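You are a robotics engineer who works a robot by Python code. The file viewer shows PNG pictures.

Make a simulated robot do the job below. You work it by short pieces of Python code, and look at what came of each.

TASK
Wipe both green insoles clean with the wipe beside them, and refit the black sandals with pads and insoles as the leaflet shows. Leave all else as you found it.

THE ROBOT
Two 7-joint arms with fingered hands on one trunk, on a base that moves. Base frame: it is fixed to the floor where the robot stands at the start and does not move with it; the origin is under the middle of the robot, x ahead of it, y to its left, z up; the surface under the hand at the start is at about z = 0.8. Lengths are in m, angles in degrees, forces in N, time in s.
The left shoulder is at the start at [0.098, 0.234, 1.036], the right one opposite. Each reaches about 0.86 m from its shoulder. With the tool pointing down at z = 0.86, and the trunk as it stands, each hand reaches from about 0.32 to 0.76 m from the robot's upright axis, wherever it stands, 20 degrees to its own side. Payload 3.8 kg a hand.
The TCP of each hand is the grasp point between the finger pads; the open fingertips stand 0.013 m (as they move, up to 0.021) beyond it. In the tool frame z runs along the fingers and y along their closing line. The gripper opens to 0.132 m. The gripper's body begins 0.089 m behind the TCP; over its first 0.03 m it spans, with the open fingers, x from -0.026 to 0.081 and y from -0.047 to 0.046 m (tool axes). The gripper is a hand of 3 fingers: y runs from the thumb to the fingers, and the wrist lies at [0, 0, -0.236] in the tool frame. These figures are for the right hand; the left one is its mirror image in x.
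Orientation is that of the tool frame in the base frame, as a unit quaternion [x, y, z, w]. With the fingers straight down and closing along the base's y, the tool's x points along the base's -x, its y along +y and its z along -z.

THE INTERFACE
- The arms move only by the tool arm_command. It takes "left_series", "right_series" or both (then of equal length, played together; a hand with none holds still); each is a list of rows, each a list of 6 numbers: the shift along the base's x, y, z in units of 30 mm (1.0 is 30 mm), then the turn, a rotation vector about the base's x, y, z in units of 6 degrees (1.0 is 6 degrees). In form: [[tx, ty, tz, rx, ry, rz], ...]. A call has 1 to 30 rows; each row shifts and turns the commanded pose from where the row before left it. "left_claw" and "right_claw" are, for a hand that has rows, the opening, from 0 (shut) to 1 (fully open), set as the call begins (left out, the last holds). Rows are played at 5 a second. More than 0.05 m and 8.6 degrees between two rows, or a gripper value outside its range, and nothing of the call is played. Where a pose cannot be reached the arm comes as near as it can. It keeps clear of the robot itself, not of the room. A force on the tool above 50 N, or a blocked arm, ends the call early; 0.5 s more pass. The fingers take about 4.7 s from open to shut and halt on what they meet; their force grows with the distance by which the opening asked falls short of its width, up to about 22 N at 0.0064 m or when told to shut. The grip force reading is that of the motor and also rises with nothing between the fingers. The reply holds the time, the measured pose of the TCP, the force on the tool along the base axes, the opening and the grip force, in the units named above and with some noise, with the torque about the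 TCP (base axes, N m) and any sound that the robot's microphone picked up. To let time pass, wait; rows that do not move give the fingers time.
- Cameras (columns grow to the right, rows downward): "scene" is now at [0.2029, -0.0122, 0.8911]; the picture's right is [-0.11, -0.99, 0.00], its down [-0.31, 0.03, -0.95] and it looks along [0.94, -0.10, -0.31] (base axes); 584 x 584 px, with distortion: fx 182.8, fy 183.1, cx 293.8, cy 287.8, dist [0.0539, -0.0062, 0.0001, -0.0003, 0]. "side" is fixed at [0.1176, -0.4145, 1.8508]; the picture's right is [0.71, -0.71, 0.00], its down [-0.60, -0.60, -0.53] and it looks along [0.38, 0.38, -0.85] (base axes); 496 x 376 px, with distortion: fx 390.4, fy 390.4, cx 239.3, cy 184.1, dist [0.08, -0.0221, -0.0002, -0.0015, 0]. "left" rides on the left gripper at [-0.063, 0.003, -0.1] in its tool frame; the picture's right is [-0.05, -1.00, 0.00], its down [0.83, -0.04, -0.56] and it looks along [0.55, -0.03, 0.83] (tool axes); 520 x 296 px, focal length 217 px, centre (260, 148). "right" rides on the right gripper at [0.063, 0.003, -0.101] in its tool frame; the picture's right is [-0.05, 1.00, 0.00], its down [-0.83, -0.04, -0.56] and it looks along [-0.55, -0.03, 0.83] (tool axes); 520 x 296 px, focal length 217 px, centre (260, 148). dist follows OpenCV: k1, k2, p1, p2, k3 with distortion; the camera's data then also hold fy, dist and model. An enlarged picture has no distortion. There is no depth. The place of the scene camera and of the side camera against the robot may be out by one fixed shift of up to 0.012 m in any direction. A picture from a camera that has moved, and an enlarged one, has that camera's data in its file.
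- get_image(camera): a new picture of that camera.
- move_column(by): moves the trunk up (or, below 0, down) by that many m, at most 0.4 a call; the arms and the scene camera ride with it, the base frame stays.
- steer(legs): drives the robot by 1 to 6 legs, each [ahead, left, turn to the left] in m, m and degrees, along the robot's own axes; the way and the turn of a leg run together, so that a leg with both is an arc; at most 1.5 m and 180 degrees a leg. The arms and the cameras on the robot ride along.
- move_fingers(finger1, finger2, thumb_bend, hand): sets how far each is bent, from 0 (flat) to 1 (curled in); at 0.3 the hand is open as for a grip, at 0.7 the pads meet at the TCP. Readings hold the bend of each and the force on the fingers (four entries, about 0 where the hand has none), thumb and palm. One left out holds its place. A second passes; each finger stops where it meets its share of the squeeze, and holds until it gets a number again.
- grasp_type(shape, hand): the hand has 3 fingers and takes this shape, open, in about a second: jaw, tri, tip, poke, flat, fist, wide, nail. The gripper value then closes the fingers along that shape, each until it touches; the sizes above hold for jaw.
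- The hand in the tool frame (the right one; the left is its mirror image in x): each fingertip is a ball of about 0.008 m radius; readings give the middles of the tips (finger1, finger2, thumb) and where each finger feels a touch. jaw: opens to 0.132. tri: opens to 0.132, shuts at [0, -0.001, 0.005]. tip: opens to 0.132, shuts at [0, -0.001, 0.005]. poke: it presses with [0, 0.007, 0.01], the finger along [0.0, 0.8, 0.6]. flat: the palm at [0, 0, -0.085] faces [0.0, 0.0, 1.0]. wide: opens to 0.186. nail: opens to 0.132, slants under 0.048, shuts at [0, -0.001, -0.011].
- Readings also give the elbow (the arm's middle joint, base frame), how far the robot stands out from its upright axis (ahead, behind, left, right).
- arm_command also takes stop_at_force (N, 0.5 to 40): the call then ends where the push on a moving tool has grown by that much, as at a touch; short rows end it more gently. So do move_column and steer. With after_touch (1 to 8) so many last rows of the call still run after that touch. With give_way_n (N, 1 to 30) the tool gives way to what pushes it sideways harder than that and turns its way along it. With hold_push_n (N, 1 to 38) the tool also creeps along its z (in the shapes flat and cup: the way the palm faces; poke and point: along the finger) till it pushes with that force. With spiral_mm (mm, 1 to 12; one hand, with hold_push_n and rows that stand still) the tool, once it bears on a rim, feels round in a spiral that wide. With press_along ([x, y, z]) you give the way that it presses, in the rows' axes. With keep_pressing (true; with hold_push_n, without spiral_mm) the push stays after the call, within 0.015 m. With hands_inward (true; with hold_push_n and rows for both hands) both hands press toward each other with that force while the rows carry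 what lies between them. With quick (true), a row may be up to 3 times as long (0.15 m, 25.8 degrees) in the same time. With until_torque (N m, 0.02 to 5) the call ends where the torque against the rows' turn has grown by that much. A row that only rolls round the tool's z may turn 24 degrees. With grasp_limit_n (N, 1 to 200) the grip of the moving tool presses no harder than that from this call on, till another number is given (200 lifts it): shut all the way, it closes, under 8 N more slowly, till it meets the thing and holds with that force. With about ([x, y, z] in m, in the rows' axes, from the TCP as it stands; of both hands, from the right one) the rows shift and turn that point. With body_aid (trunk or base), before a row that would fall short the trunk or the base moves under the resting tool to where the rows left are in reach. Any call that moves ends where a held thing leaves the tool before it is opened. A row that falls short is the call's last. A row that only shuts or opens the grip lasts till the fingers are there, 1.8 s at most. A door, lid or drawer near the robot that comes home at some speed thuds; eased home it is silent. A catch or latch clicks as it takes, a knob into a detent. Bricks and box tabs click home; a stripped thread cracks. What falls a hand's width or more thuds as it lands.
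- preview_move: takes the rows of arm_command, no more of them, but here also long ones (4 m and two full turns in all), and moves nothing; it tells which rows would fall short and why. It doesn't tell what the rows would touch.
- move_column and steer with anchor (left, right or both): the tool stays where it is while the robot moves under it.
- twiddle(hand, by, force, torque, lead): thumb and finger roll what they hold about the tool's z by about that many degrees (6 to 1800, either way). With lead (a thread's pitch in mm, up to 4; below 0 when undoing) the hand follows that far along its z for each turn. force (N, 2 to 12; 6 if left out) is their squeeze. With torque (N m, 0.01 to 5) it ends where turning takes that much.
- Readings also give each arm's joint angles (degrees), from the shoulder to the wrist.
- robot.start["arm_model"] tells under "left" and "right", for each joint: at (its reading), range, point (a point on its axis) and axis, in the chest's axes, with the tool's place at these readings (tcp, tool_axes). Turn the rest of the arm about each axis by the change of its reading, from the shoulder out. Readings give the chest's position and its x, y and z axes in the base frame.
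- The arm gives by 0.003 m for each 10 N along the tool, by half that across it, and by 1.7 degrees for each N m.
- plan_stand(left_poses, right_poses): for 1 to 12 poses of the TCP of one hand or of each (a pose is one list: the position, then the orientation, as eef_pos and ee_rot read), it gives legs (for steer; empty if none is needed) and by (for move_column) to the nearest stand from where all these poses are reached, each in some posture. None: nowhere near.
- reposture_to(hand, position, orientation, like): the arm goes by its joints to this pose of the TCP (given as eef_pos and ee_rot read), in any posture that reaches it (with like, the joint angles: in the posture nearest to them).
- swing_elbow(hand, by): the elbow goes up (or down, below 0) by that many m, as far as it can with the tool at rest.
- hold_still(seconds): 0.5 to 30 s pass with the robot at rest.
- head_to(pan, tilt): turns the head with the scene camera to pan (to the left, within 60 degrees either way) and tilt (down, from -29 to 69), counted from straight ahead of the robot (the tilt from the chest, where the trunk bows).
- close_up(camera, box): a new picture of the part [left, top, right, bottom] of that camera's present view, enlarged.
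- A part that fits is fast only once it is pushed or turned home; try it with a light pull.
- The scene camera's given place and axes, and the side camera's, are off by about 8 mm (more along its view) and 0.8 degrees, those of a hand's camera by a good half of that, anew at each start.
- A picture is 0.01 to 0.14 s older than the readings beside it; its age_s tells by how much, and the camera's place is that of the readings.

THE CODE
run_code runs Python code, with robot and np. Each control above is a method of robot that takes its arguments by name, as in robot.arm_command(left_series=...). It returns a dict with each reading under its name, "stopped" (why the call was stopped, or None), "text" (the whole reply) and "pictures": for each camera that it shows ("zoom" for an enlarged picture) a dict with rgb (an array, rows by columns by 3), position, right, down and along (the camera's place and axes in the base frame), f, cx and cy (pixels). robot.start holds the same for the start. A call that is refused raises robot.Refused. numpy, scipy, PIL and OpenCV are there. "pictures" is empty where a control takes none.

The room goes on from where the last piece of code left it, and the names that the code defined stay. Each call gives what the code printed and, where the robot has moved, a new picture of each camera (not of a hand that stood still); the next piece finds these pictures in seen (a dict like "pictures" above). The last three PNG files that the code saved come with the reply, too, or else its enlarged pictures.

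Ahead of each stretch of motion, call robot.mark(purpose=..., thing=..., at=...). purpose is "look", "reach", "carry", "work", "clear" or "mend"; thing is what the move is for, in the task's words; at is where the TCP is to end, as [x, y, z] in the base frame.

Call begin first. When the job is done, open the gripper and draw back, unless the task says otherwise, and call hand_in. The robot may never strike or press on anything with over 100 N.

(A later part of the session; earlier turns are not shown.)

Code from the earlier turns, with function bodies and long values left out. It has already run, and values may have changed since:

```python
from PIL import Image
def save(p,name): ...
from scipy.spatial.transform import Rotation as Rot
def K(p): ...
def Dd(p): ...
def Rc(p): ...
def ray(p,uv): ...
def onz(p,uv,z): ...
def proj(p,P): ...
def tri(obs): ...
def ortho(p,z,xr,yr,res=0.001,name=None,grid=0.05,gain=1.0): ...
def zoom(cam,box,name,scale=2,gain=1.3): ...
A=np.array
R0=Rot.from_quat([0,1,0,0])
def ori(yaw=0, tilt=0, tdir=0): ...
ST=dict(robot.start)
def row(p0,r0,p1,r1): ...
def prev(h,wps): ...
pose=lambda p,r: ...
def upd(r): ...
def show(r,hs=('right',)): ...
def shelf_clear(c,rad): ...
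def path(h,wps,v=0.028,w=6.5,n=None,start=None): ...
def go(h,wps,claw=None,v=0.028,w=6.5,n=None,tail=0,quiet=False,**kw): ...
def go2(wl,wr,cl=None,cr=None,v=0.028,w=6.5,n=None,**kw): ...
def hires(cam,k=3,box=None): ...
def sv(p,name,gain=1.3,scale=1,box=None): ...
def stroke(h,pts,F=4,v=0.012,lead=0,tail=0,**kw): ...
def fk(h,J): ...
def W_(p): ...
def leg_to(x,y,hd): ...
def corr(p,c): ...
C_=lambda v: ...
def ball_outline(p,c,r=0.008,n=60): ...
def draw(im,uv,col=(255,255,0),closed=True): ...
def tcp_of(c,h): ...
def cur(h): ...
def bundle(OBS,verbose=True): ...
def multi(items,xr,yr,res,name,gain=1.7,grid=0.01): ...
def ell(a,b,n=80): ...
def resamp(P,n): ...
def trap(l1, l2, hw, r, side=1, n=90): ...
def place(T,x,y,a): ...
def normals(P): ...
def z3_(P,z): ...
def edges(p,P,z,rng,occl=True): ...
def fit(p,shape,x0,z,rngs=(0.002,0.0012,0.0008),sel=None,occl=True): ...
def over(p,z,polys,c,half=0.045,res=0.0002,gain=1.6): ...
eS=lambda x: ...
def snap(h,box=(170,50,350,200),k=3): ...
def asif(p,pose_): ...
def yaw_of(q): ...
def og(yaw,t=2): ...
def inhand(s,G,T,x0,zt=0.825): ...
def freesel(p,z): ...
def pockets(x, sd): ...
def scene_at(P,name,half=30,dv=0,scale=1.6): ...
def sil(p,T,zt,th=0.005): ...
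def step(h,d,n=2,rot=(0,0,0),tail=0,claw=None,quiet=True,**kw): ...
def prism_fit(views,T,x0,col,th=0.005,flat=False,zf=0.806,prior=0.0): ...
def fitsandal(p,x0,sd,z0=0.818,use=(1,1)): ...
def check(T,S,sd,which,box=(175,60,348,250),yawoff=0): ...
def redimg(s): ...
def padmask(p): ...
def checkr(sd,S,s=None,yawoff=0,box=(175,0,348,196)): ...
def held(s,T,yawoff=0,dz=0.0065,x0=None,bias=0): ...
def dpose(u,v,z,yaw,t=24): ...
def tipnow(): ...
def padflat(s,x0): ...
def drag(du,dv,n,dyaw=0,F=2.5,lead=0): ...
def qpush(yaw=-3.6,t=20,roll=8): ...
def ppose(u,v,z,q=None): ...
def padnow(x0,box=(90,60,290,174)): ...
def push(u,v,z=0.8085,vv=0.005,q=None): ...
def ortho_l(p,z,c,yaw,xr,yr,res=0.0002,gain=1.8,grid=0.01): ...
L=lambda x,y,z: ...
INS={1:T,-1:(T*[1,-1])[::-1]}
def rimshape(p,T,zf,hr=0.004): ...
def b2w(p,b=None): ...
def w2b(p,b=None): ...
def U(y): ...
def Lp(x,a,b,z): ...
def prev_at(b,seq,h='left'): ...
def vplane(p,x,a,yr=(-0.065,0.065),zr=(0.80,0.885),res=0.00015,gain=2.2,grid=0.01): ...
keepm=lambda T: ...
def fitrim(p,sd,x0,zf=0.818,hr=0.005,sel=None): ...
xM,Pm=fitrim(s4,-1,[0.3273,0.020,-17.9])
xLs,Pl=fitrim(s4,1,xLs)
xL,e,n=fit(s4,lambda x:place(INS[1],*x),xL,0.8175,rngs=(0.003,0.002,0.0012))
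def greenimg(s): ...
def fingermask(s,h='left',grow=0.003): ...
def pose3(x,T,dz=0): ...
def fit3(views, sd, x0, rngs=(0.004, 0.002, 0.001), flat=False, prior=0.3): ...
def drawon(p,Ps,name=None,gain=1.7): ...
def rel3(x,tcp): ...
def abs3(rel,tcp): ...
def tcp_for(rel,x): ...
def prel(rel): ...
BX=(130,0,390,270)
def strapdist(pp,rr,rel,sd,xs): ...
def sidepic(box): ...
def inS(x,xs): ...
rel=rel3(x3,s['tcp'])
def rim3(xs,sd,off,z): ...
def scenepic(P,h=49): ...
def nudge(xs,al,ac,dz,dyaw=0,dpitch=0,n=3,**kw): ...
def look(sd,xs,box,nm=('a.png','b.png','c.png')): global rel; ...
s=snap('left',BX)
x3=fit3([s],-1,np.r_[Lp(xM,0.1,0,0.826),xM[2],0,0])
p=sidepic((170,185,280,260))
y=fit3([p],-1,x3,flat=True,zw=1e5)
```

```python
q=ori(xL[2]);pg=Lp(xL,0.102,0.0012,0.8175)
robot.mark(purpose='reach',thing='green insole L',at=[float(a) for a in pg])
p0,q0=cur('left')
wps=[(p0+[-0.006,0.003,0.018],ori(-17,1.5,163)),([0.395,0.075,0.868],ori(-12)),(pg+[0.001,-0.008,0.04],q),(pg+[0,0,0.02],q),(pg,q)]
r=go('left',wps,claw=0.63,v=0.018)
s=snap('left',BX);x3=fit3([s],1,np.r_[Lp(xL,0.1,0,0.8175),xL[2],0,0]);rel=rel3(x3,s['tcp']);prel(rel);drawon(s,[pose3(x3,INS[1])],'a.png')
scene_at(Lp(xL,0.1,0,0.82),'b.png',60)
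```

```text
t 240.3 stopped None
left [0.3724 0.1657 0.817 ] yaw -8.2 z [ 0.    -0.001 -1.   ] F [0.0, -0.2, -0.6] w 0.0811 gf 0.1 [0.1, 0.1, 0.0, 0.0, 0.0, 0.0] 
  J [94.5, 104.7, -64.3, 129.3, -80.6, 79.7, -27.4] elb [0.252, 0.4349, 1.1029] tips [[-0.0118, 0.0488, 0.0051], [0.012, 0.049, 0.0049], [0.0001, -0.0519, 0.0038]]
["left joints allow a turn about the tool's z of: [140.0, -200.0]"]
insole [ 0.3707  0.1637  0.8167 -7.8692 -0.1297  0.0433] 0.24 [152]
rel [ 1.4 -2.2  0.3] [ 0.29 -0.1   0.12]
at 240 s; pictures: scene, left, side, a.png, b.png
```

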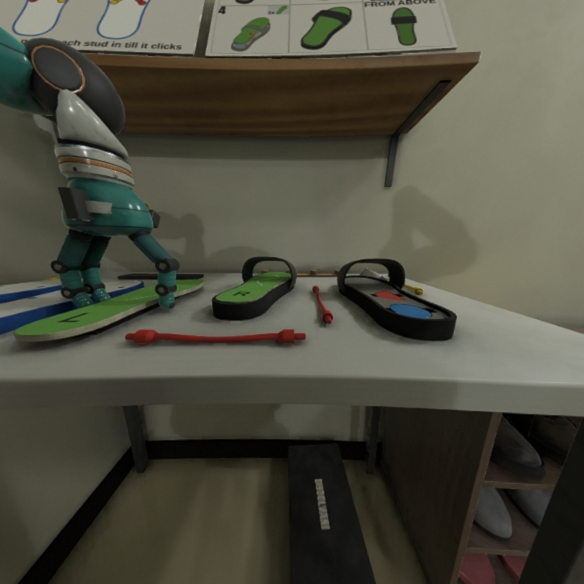

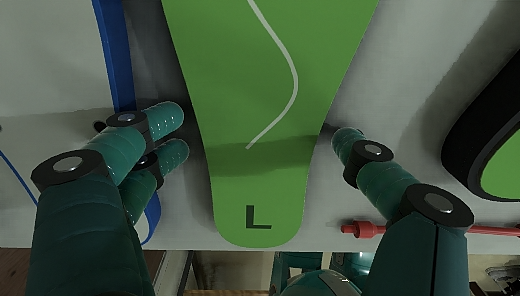

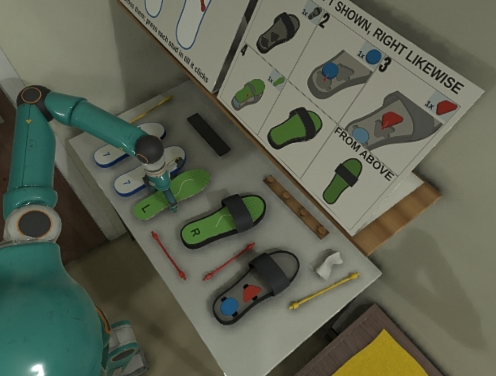

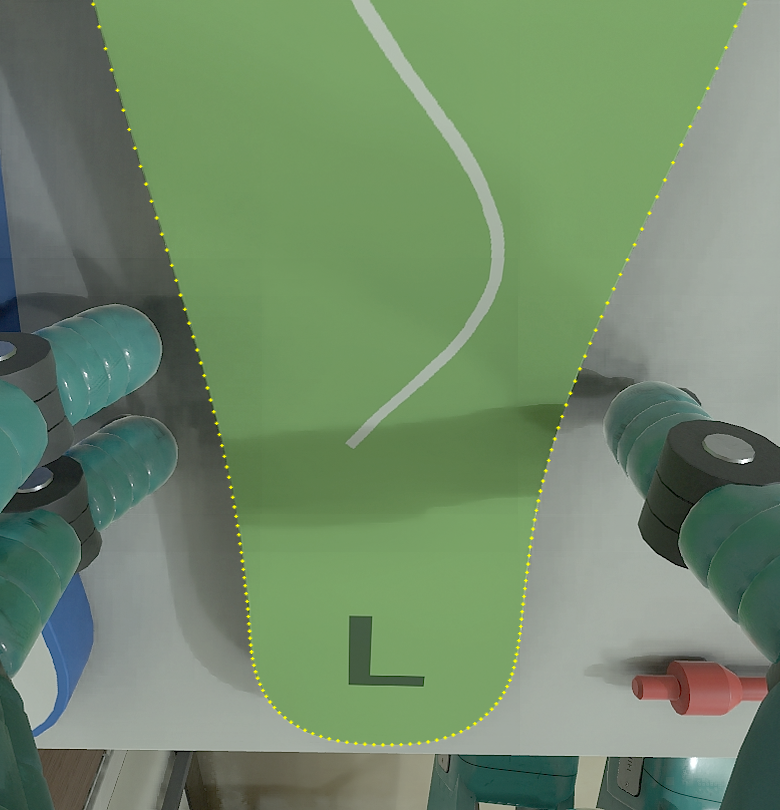

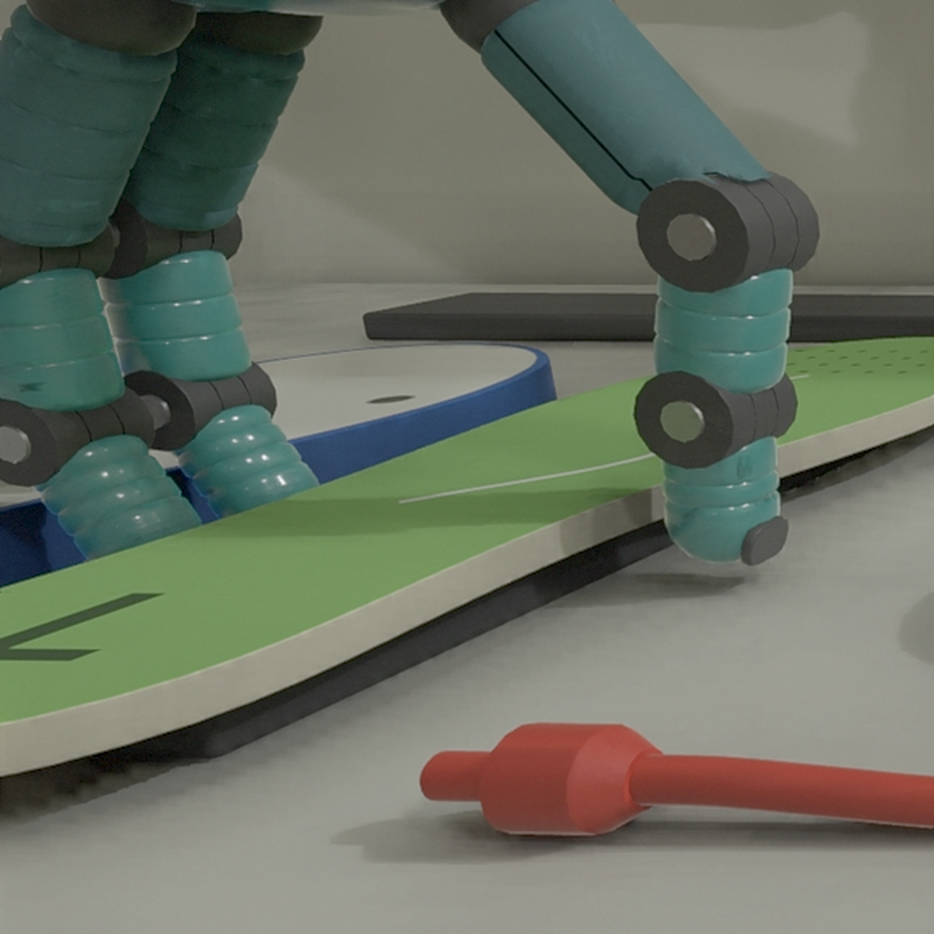

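```python
r=step('left',[0,0,0],n=2,claw=0,grasp_limit_n=12)
assert 0.055<r['left_gripper_width']<0.064
robot.mark(purpose='carry',thing='green insole L',at=[float(a) for a in Lp(xLs,0.103,0,0.837)])
r=step('left',[-0.003,-0.002,0.022],n=3)
s=snap('left',BX);x3=fit3([s],1,abs3(rel,s['tcp']));rel=rel3(x3,s['tcp']);prel(rel);print(ST['left_touch'])
pre=tcp_for(rel,np.r_[Lp(xLs,0.1-0.13,0,0.847),xLs[2],0,0])
wps=[([0.345,0.15,0.862],ori(-8)),([0.285,0.07,0.875],ori(-8)),([0.240,-0.07,0.872],ori(-8)),(Lp(xLs,-0.031,0.025,0.855),ori(xLs[2])),pre]
rows,cl,pp,rr=path('left',wps,v=0.028,w=7);print(len(rows),cl,strapdist(pp,rr,rel,1,xM)[:,0],strapdist(pp,rr,rel,1,xLs)[:,0])
t=robot.preview_move(left_series=rows)['text'];print(t[:200])
cam=A(robot.get_image(camera='scene')['pictures']['scene']['position']);print(cam)
for i in range(0,len(pp),2):
    P=pose3(abs3(rel,(pp[i],rr[i])),INS[1]);print(round(np.linalg.norm(P-cam,axis=1).min(),3),round(min(w2b(a)[0] for a in P),3),end=' | ')
```

```text
t 242.1 None [0.3724 0.1656 0.8169] F [0.3, -0.2, -0.1] w 0.0583 [5.9, 5.4, 0.0, 0.0, 11.3, 0.0]
t 243.0 None [0.372  0.1644 0.84  ] F [0.7, -0.2, -0.4] w 0.0583 [5.9, 5.6, 0.0, 0.1, 11.4, 0.0]
insole [ 0.3706  0.1609  0.8402 -7.4881  0.8291  0.3506] 0.2 [109]
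rel [ 0.9 -3.6 -0.2] [0.82 0.85 0.54]
[[-0.0118, 0.0318, 0.0052], [0.0109, 0.0291, 0.0053], [-0.0014, -0.0331, 0.004]]
17 0.15283139035215035 [0.075 0.072 0.067 0.057 0.045 0.039 0.041 0.043 0.045 0.045 0.044 0.048 0.06  0.077 0.096 0.116 0.13  0.138] [0.273 0.27  0.261 0.245 0.223 0.199 0.175 0.152 0.127 0.103 0.078 0.055 0.035 0.021 0.018 0.017 0.016 0.015]
every row is in reach
left fingertips at the last pose, as now bent (base frame): [[0.24, -0.157, 0.841], [0.216, -0.157, 0.841], [0.218, -0.232, 0.843]]
[ 0.0791 -0.0435  0.9003]
0.283 0.298 | 0.258 0.283 | 0.206 0.262 | 0.151 0.252 | 0.106 0.251 | 0.074 0.256 | 0.07 0.264 | 0.096 0.275 | 0.132 0.288 |
at 243 s; pictures: scene, left, side, 1221_zoom.png, 1222_zoom.png, 1223_zoom.png
```

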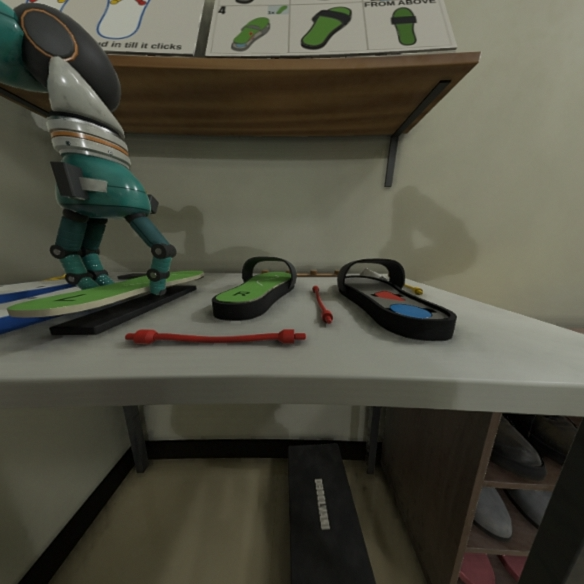

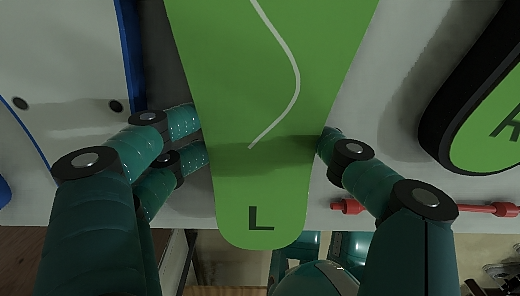

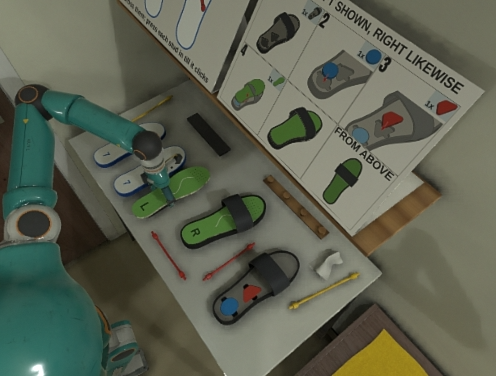

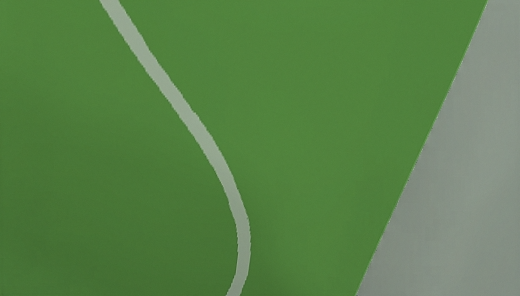

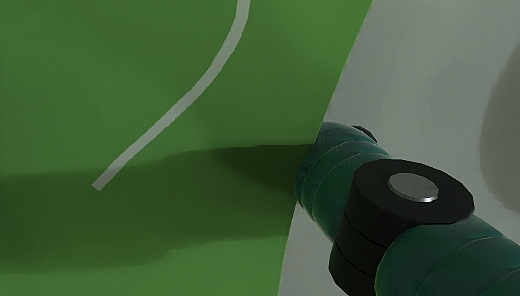

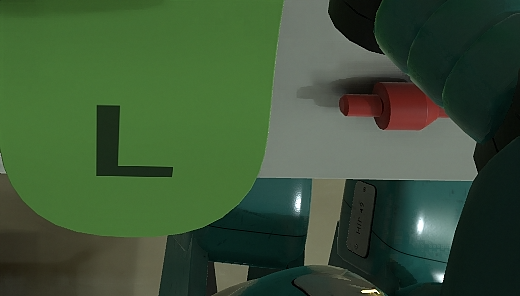

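```python
wps=[([0.348,0.148,0.860],ori(-8)),([0.298,0.068,0.868],ori(-7)),([0.262,-0.07,0.866],ori(-6)),(Lp(xLs,-0.030,0.025,0.854),ori(xLs[2])),pre]
rows,cl,pp,rr=path('left',wps,v=0.028,w=7);dm=min(strapdist(pp,rr,rel,1,xM)[:,0].min(),strapdist(pp,rr,rel,1,xLs)[:,0].min());print(dm);assert dm>0.012
r=go('left',wps,v=0.028,w=7)
s=snap('left',BX);x3=fit3([s],1,abs3(rel,s['tcp']));rel=rel3(x3,s['tcp']);prel(rel);inS(x3,xLs)
p=sidepic((150,240,310,370));drawon(p,[pose3(x3,INS[1]),rim3(xLs,1,0.0014,0.823)],'a.png',2)
y=fit3([p],1,x3,flat=True,zw=1e5);inS(y,xLs)
```

```text
0.01
Traceback (most recent call last):
  File "code120", line 2, in <module>
    rows,cl,pp,rr=path('left',wps,v=0.028,w=7);dm=min(strapdist(pp,rr,rel,1,xM)[:,0].min(),strapdist(pp,rr,rel,1,xLs)[:,0].min());print(dm);assert dm>0.012
                                                                                                                                                   ^^^^^^^^
AssertionError
at 243 s; pictures: none, as the robot has not moved
```

```python
wps=[([0.346,0.149,0.860],ori(-8)),([0.291,0.069,0.868],ori(-7)),([0.250,-0.07,0.866],ori(-6)),(Lp(xLs,-0.032,0.025,0.854),ori(xLs[2])),pre]
rows,cl,pp,rr=path('left',wps,v=0.028,w=7);d1,d2=strapdist(pp,rr,rel,1,xM)[:,0].min(),strapdist(pp,rr,rel,1,xLs)[:,0].min();print(d1,d2);assert min(d1,d2)>0.012
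r=go('left',wps,v=0.028,w=7)
s=snap('left',BX);x3=fit3([s],1,abs3(rel,s['tcp']));rel=rel3(x3,s['tcp']);prel(rel);inS(x3,xLs)
p=sidepic((150,240,310,370));drawon(p,[pose3(x3,INS[1]),rim3(xLs,1,0.0014,0.823)],'a.png',2)
y=fit3([p],1,x3,flat=True,zw=1e5);inS(y,xLs)
```

```text
0.033 0.015
t 246.9 stopped None
left [ 0.2225 -0.1945  0.8475] yaw -7.7 z [ 0.009 -0.013 -1.   ] F [-0.3, -0.2, 0.4] w 0.0583 gf 12.0 [5.8, 5.5, 0.1, 0.1, 11.2, 0.0] 
  J [122.9, 33.5, -72.0, 108.3, -84.5, 92.0, 25.7] elb [0.358, 0.0722, 1.0718] tips [[-0.0118, 0.038, 0.0045], [0.0117, 0.0358, 0.0051], [-0.0011, -0.0386, 0.0043]]
['left_touch: [[-0.0122, 0.0314, 0.0045], [0.0112, 0.0286, 0.005], [-0.0008, -0.0332, 0.0042]]', "left joints allow a turn about the tool's z of: [190.0, -150.0]"]
insole [ 0.222  -0.1978  0.8481 -6.8243  0.3488 -1.3328] 0.2 [88]
rel [ 0.1 -3.3 -0.6] [ 0.86  0.96 -0.64]
  in sandal: along -129.2 across -1.5 yaw 0.42 z 0.8481 pitch 0.3 roll -1.3
insole [ 0.2231 -0.1961  0.8481 -6.8443  0.3466 -1.3318] 0.49 [145]
  in sandal: along -128.2 across 0.3 yaw 0.40 z 0.8481 pitch 0.3 roll -1.3
at 247 s; pictures: scene, left, side, a.png
```

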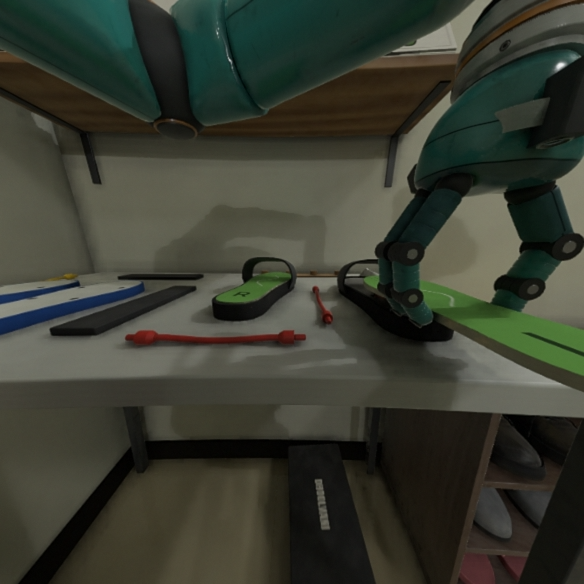

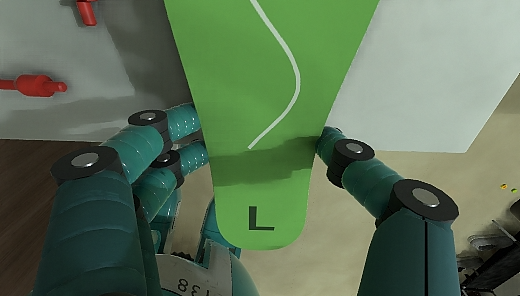

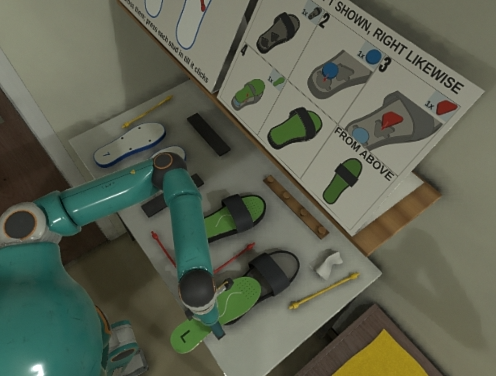

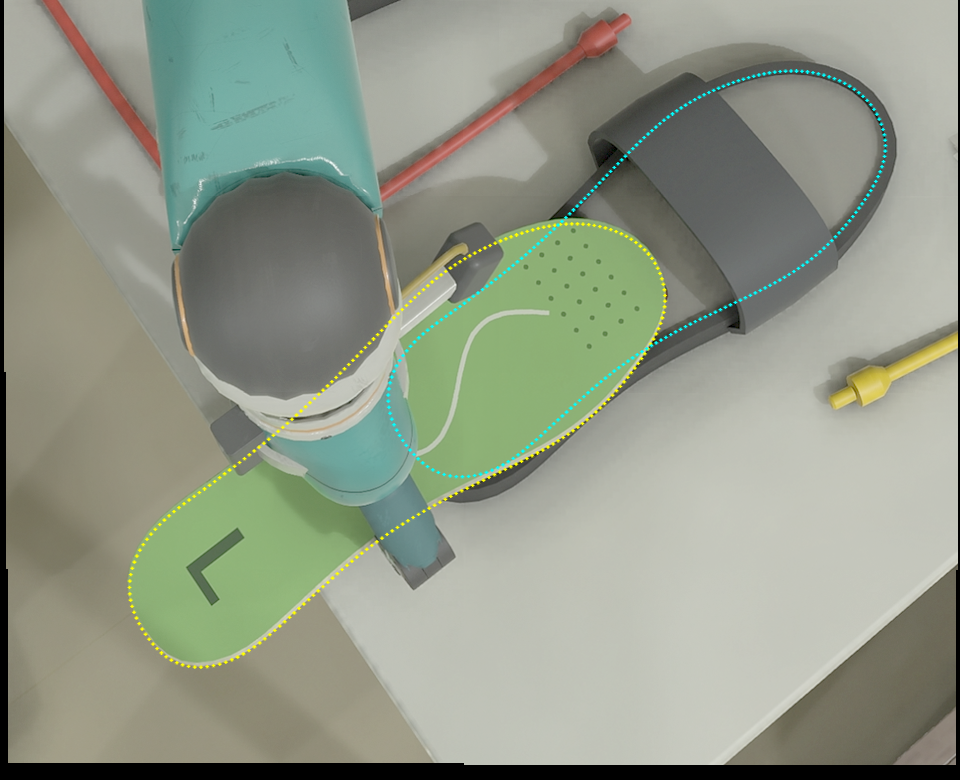

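```python
rel=(A([0.0005,-0.0034,-0.0004]),R0.inv()*Rot.from_euler('ZYX',[0.84,0.95,0.2],degrees=True))
w1=tcp_for(rel,np.r_[Lp(xLs,0.02,-0.0018,0.844),xLs[2],1.0,0]);w2=tcp_for(rel,np.r_[Lp(xLs,0.099,-0.0018,0.8405),xLs[2],2.4,0])
r=go('left',[w1,w2],v=0.016)
s,p,x3,y=look(1,xLs,(195,242,310,332))
```

```text
t 249.6 stopped None
left [ 0.3499 -0.2098  0.8383] yaw -8.2 z [-0.017  0.003 -1.   ] F [0.2, -0.6, -0.8] w 0.0583 gf 12.3 [5.7, 5.5, 0.0, 0.0, 11.3, 0.0] 
  J [120.3, 35.8, -72.6, 85.7, -85.8, 93.2, -0.3] elb [0.3654, 0.0877, 1.0563] tips [[-0.0118, 0.038, 0.0045], [0.0117, 0.0358, 0.0051], [-0.0011, -0.0386, 0.0043]]
['left_touch: [[-0.0115, 0.0318, 0.0056], [0.0114, 0.0298, 0.0055], [-0.0008, -0.0331, 0.0044]]', "left joints allow a turn about the tool's z of: [170.0, -170.0]"]
insole [ 0.3488 -0.2132  0.8388 -7.358   1.823  -0.0565] 0.2 [84]
rel [ 0.6 -3.6 -0.5] [ 0.85  0.83 -0.08]
  in sandal: along -1.5 across -0.8 yaw -0.11 z 0.8388 pitch 1.8 roll -0.1
insole [ 0.3503 -0.2111  0.8388 -7.4271  1.8194 -0.0556] 0.69 [103]
  in sandal: along -0.2 across 1.5 yaw -0.18 z 0.8388 pitch 1.8 roll -0.1
  outer rim side -1 (array([0.0085]), 0.07692066911675555, 11)
  outer rim side 1 (array([0.0063]), 0.4545896785828418, 12)
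at 250 s; pictures: scene, left, side, a.png, b.png, c.png
```

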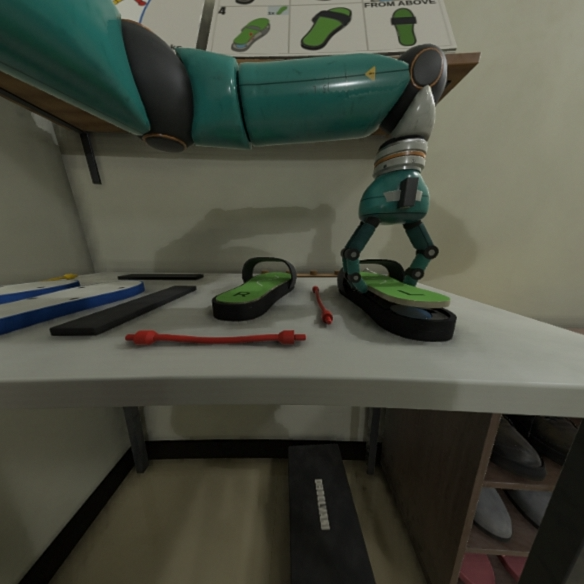

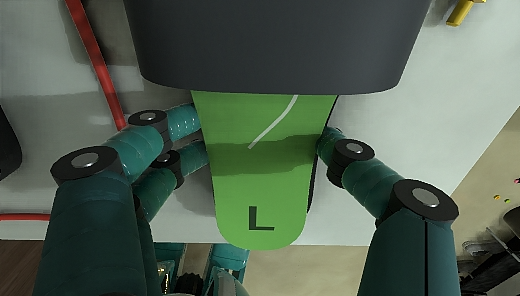

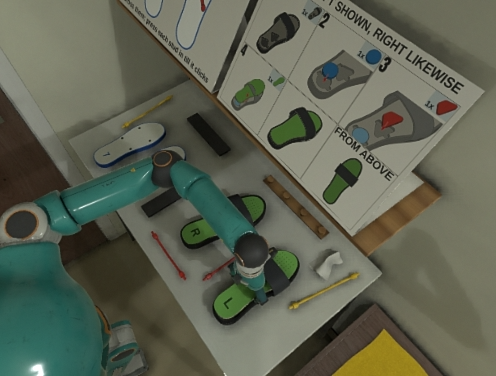

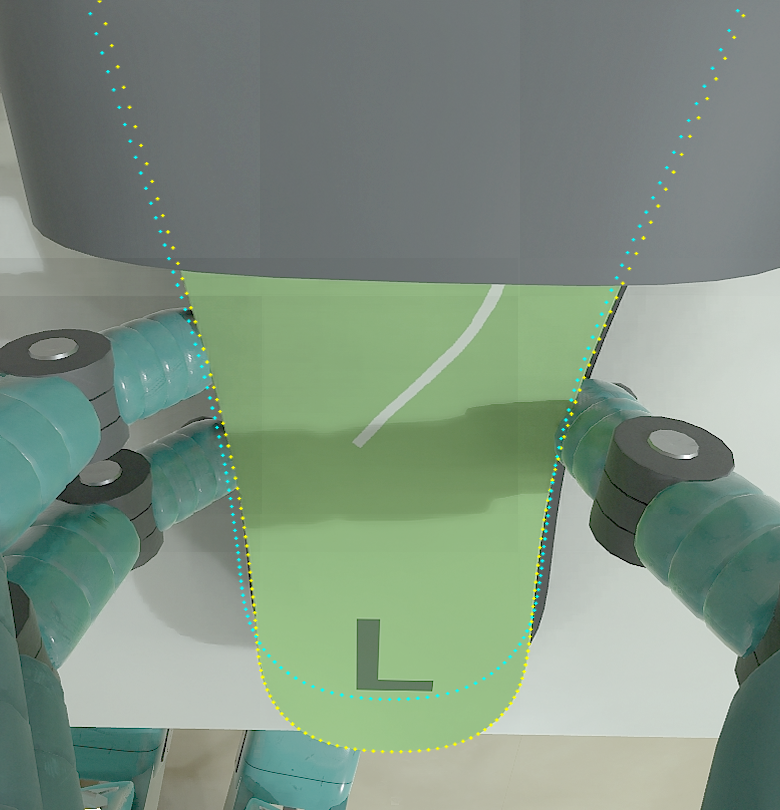

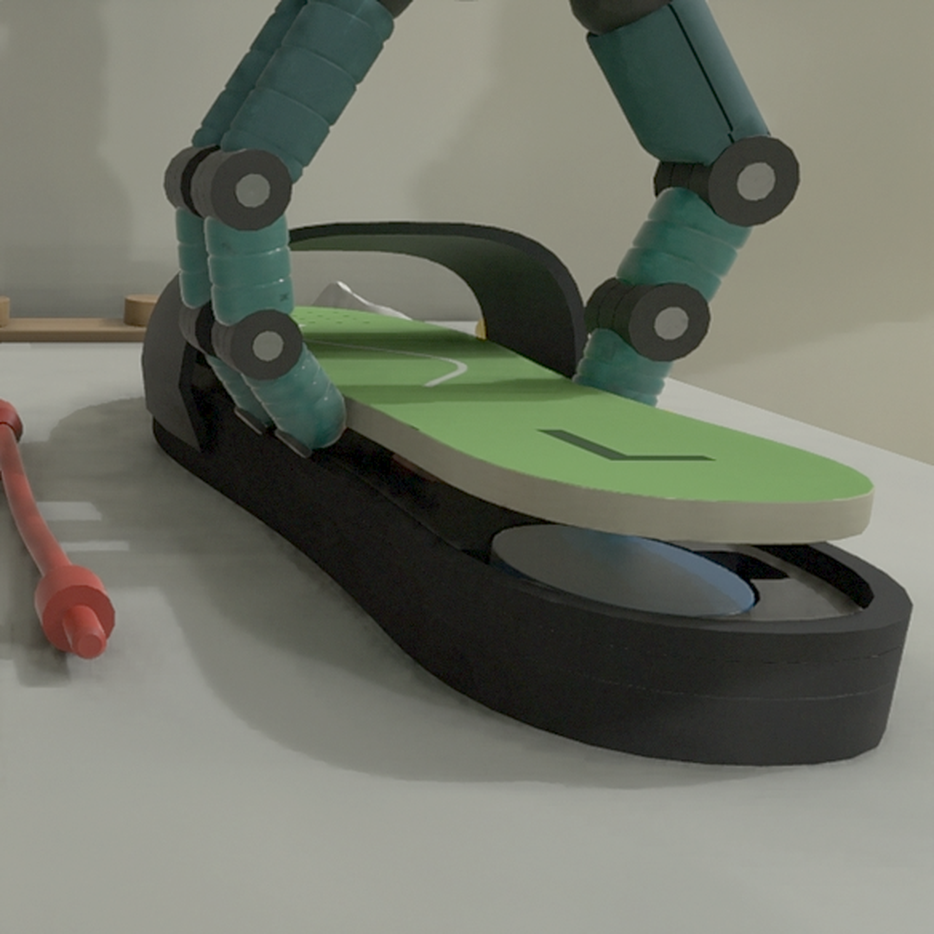

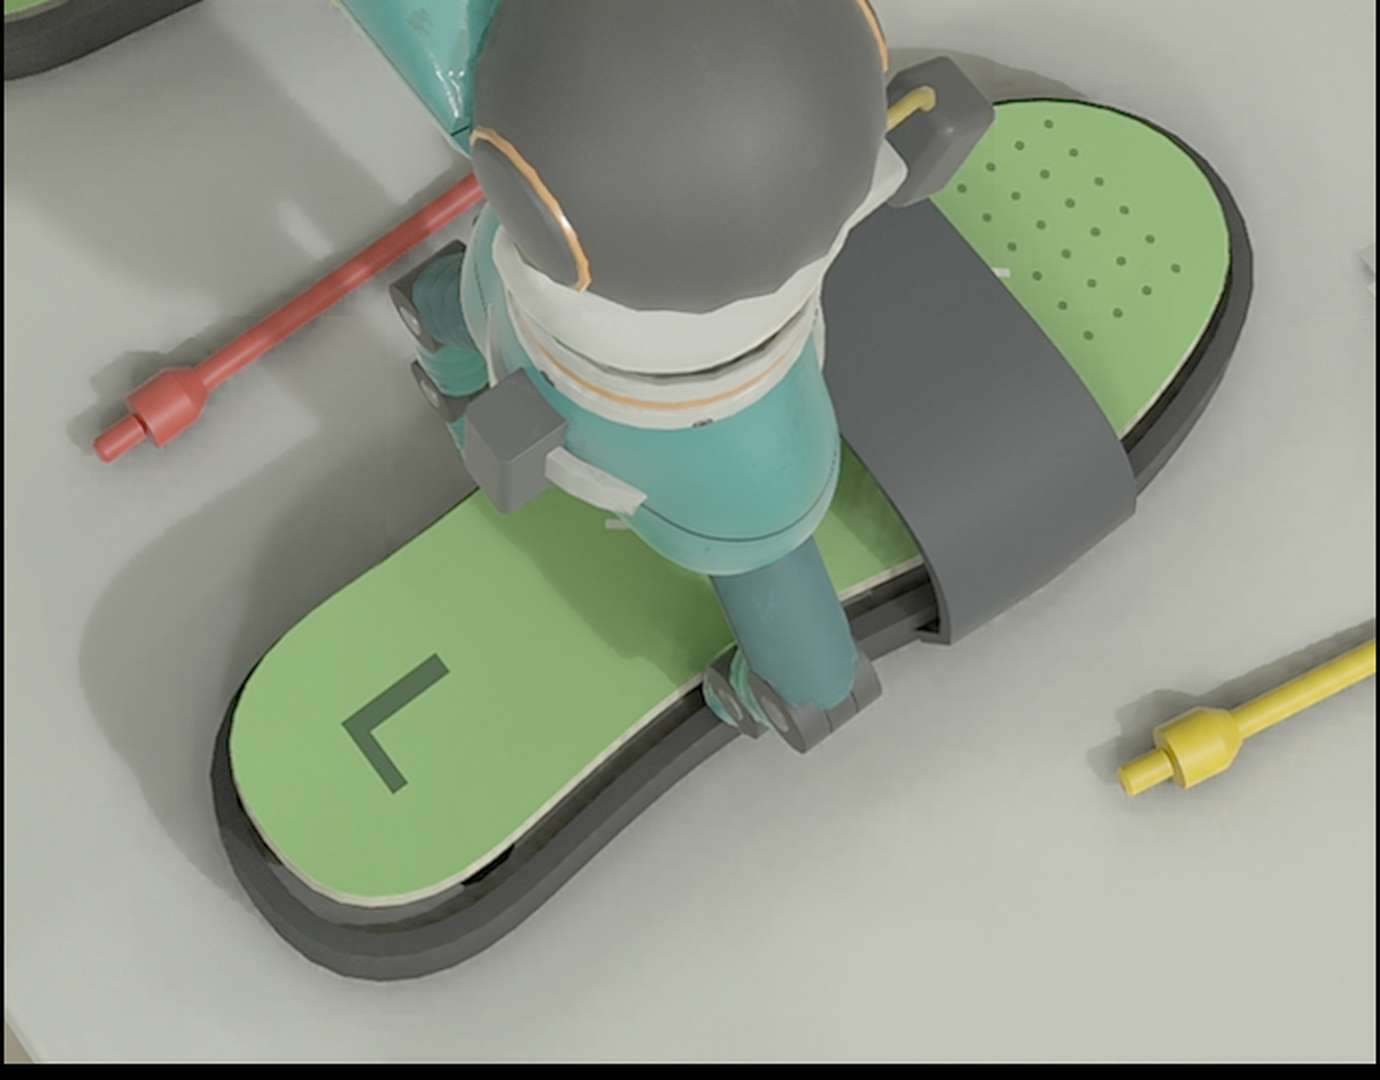

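```python
r=nudge(xLs,0.4,-1.4,0.0,0.1,2.5)
s,p,x3,y=look(1,xLs,(195,242,310,332))
```

```text
t 250.7 None [ 0.3511 -0.2114  0.8379] F [0.1, 0.1, 1.0] w 0.0583 [6.5, 5.4, 0.0, 0.0, 11.4, 0.0]
insole [ 0.3503 -0.2149  0.8381 -7.3455  4.6867 -0.3537] 0.16 [78]
rel [ 0.3 -3.6 -0.2] [ 0.82  1.03 -0.27]
  in sandal: along 0.3 across -2.3 yaw -0.10 z 0.8381 pitch 4.7 roll -0.4
insole [ 0.3505 -0.2132  0.8381 -7.4516  4.6868 -0.3532] 0.42 [74]
  in sandal: along 0.2 across -0.5 yaw -0.20 z 0.8381 pitch 4.7 roll -0.4
  outer rim side -1 (array([0.008]), 0.04260195308850017, 11)
  outer rim side 1 (array([0.0045]), 0.057585876875000025, 12)
at 251 s; pictures: scene, side, a.png, b.png, c.png
```

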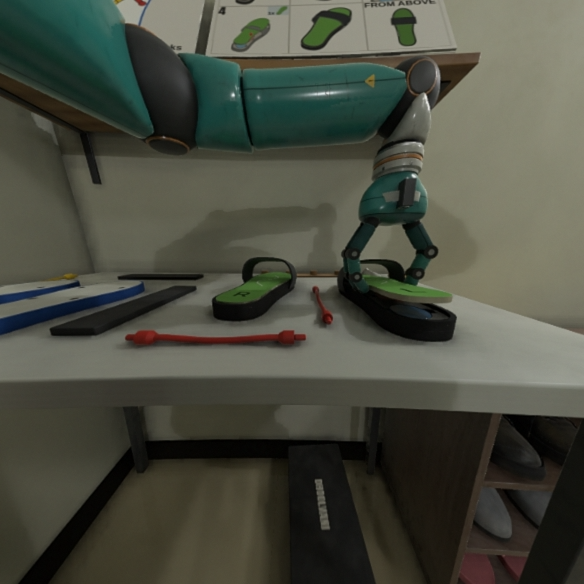

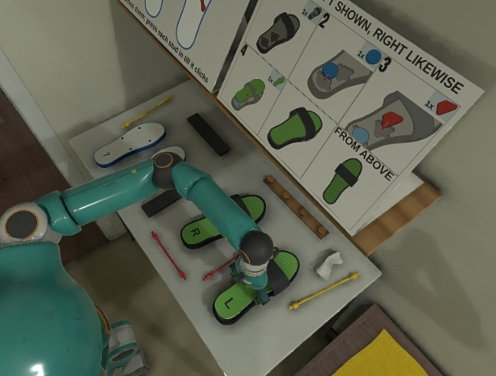

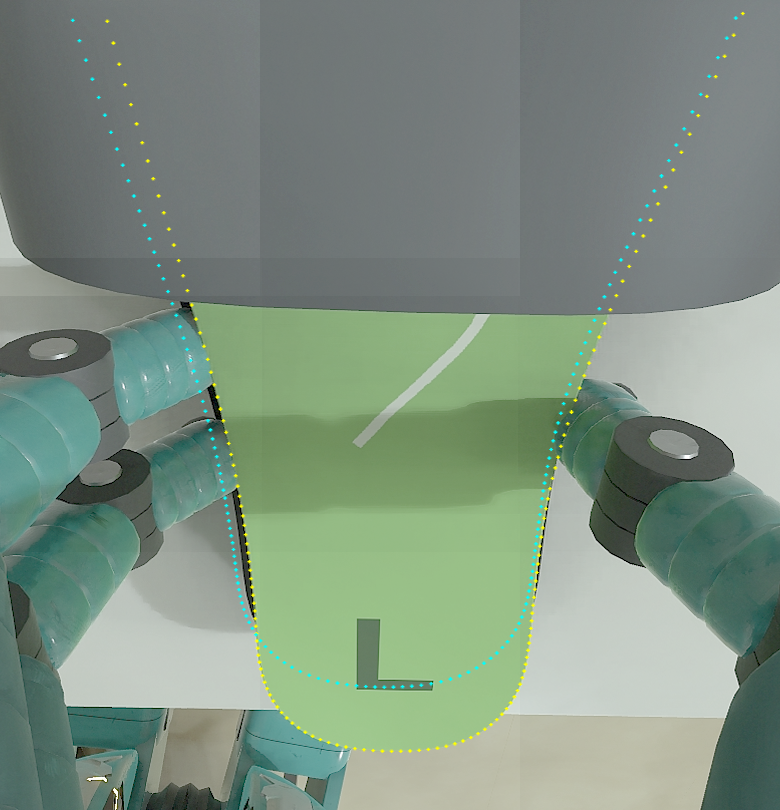

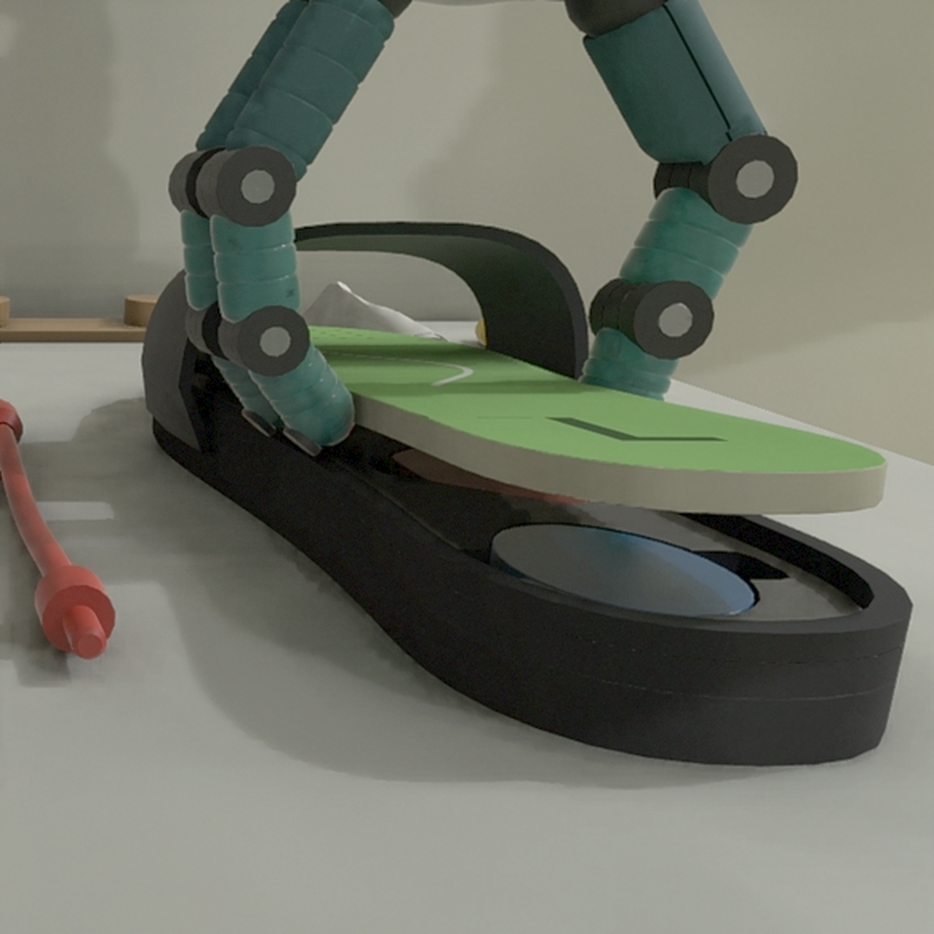

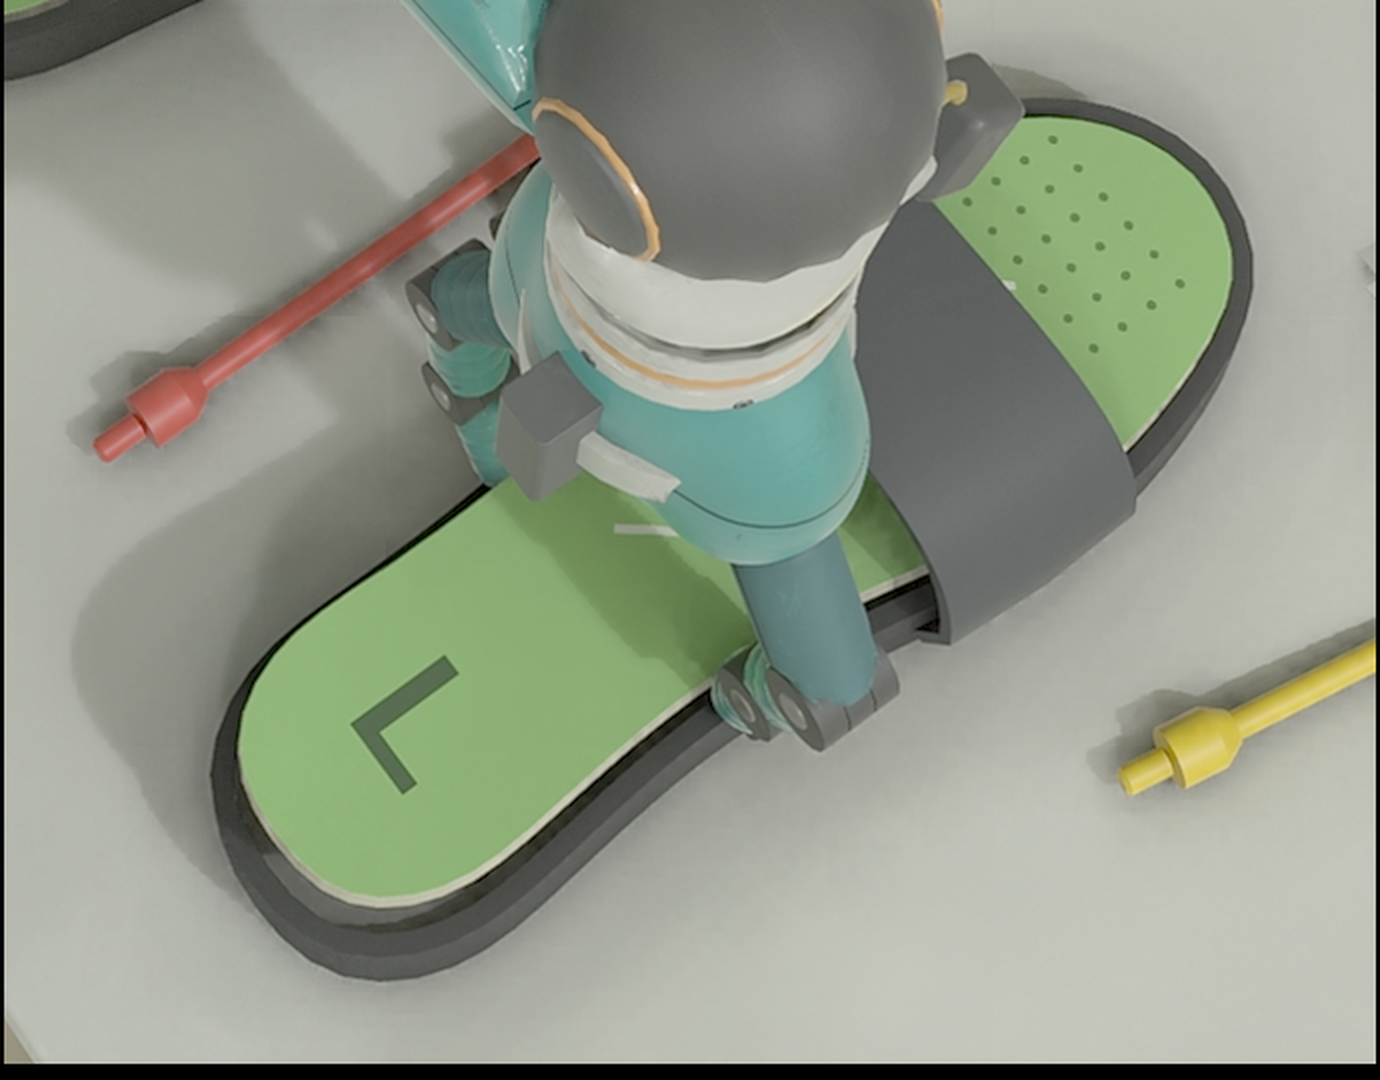

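```python
r=nudge(xLs,0,0.6,0.4,n=1,tail=2,claw=0.6)
s=snap('left',BX);x3=fit3([s],1,np.r_[Lp(xLs,0.1,-0.001,0.826),xLs[2],0,0]);inS(x3,xLs)
p=sidepic((195,242,310,332));y=fit3([p],1,x3,flat=True,zw=1e5);inS(y,xLs)
drawon(s,[],'a.png',2.2);scene_at(Lp(xLs,0.07,0,0.825),'b.png',70)
Image.fromarray(drawon(p,[],gain=2)).resize((1380,1080),Image.LANCZOS).save('c.png')
```

```text
t 252.2 None [ 0.3515 -0.211   0.8398] F [0.2, 0.0, 0.7] w 0.078 [0.1, 0.0, 0.0, 0.1, 0.1, 0.0]
insole [ 0.3494 -0.2143  0.8263 -7.5693  0.2555  0.1556] 0.26 [111]
  in sandal: along -0.7 across -1.8 yaw -0.32 z 0.8263 pitch 0.3 roll 0.2
insole [ 0.3487 -0.2125  0.8263 -7.7627  0.2555  0.1562] 0.37 [89]
  in sandal: along -1.6 across -0.1 yaw -0.52 z 0.8263 pitch 0.3 roll 0.2
at 252 s; pictures: scene, left, side, a.png, b.png, c.png
```

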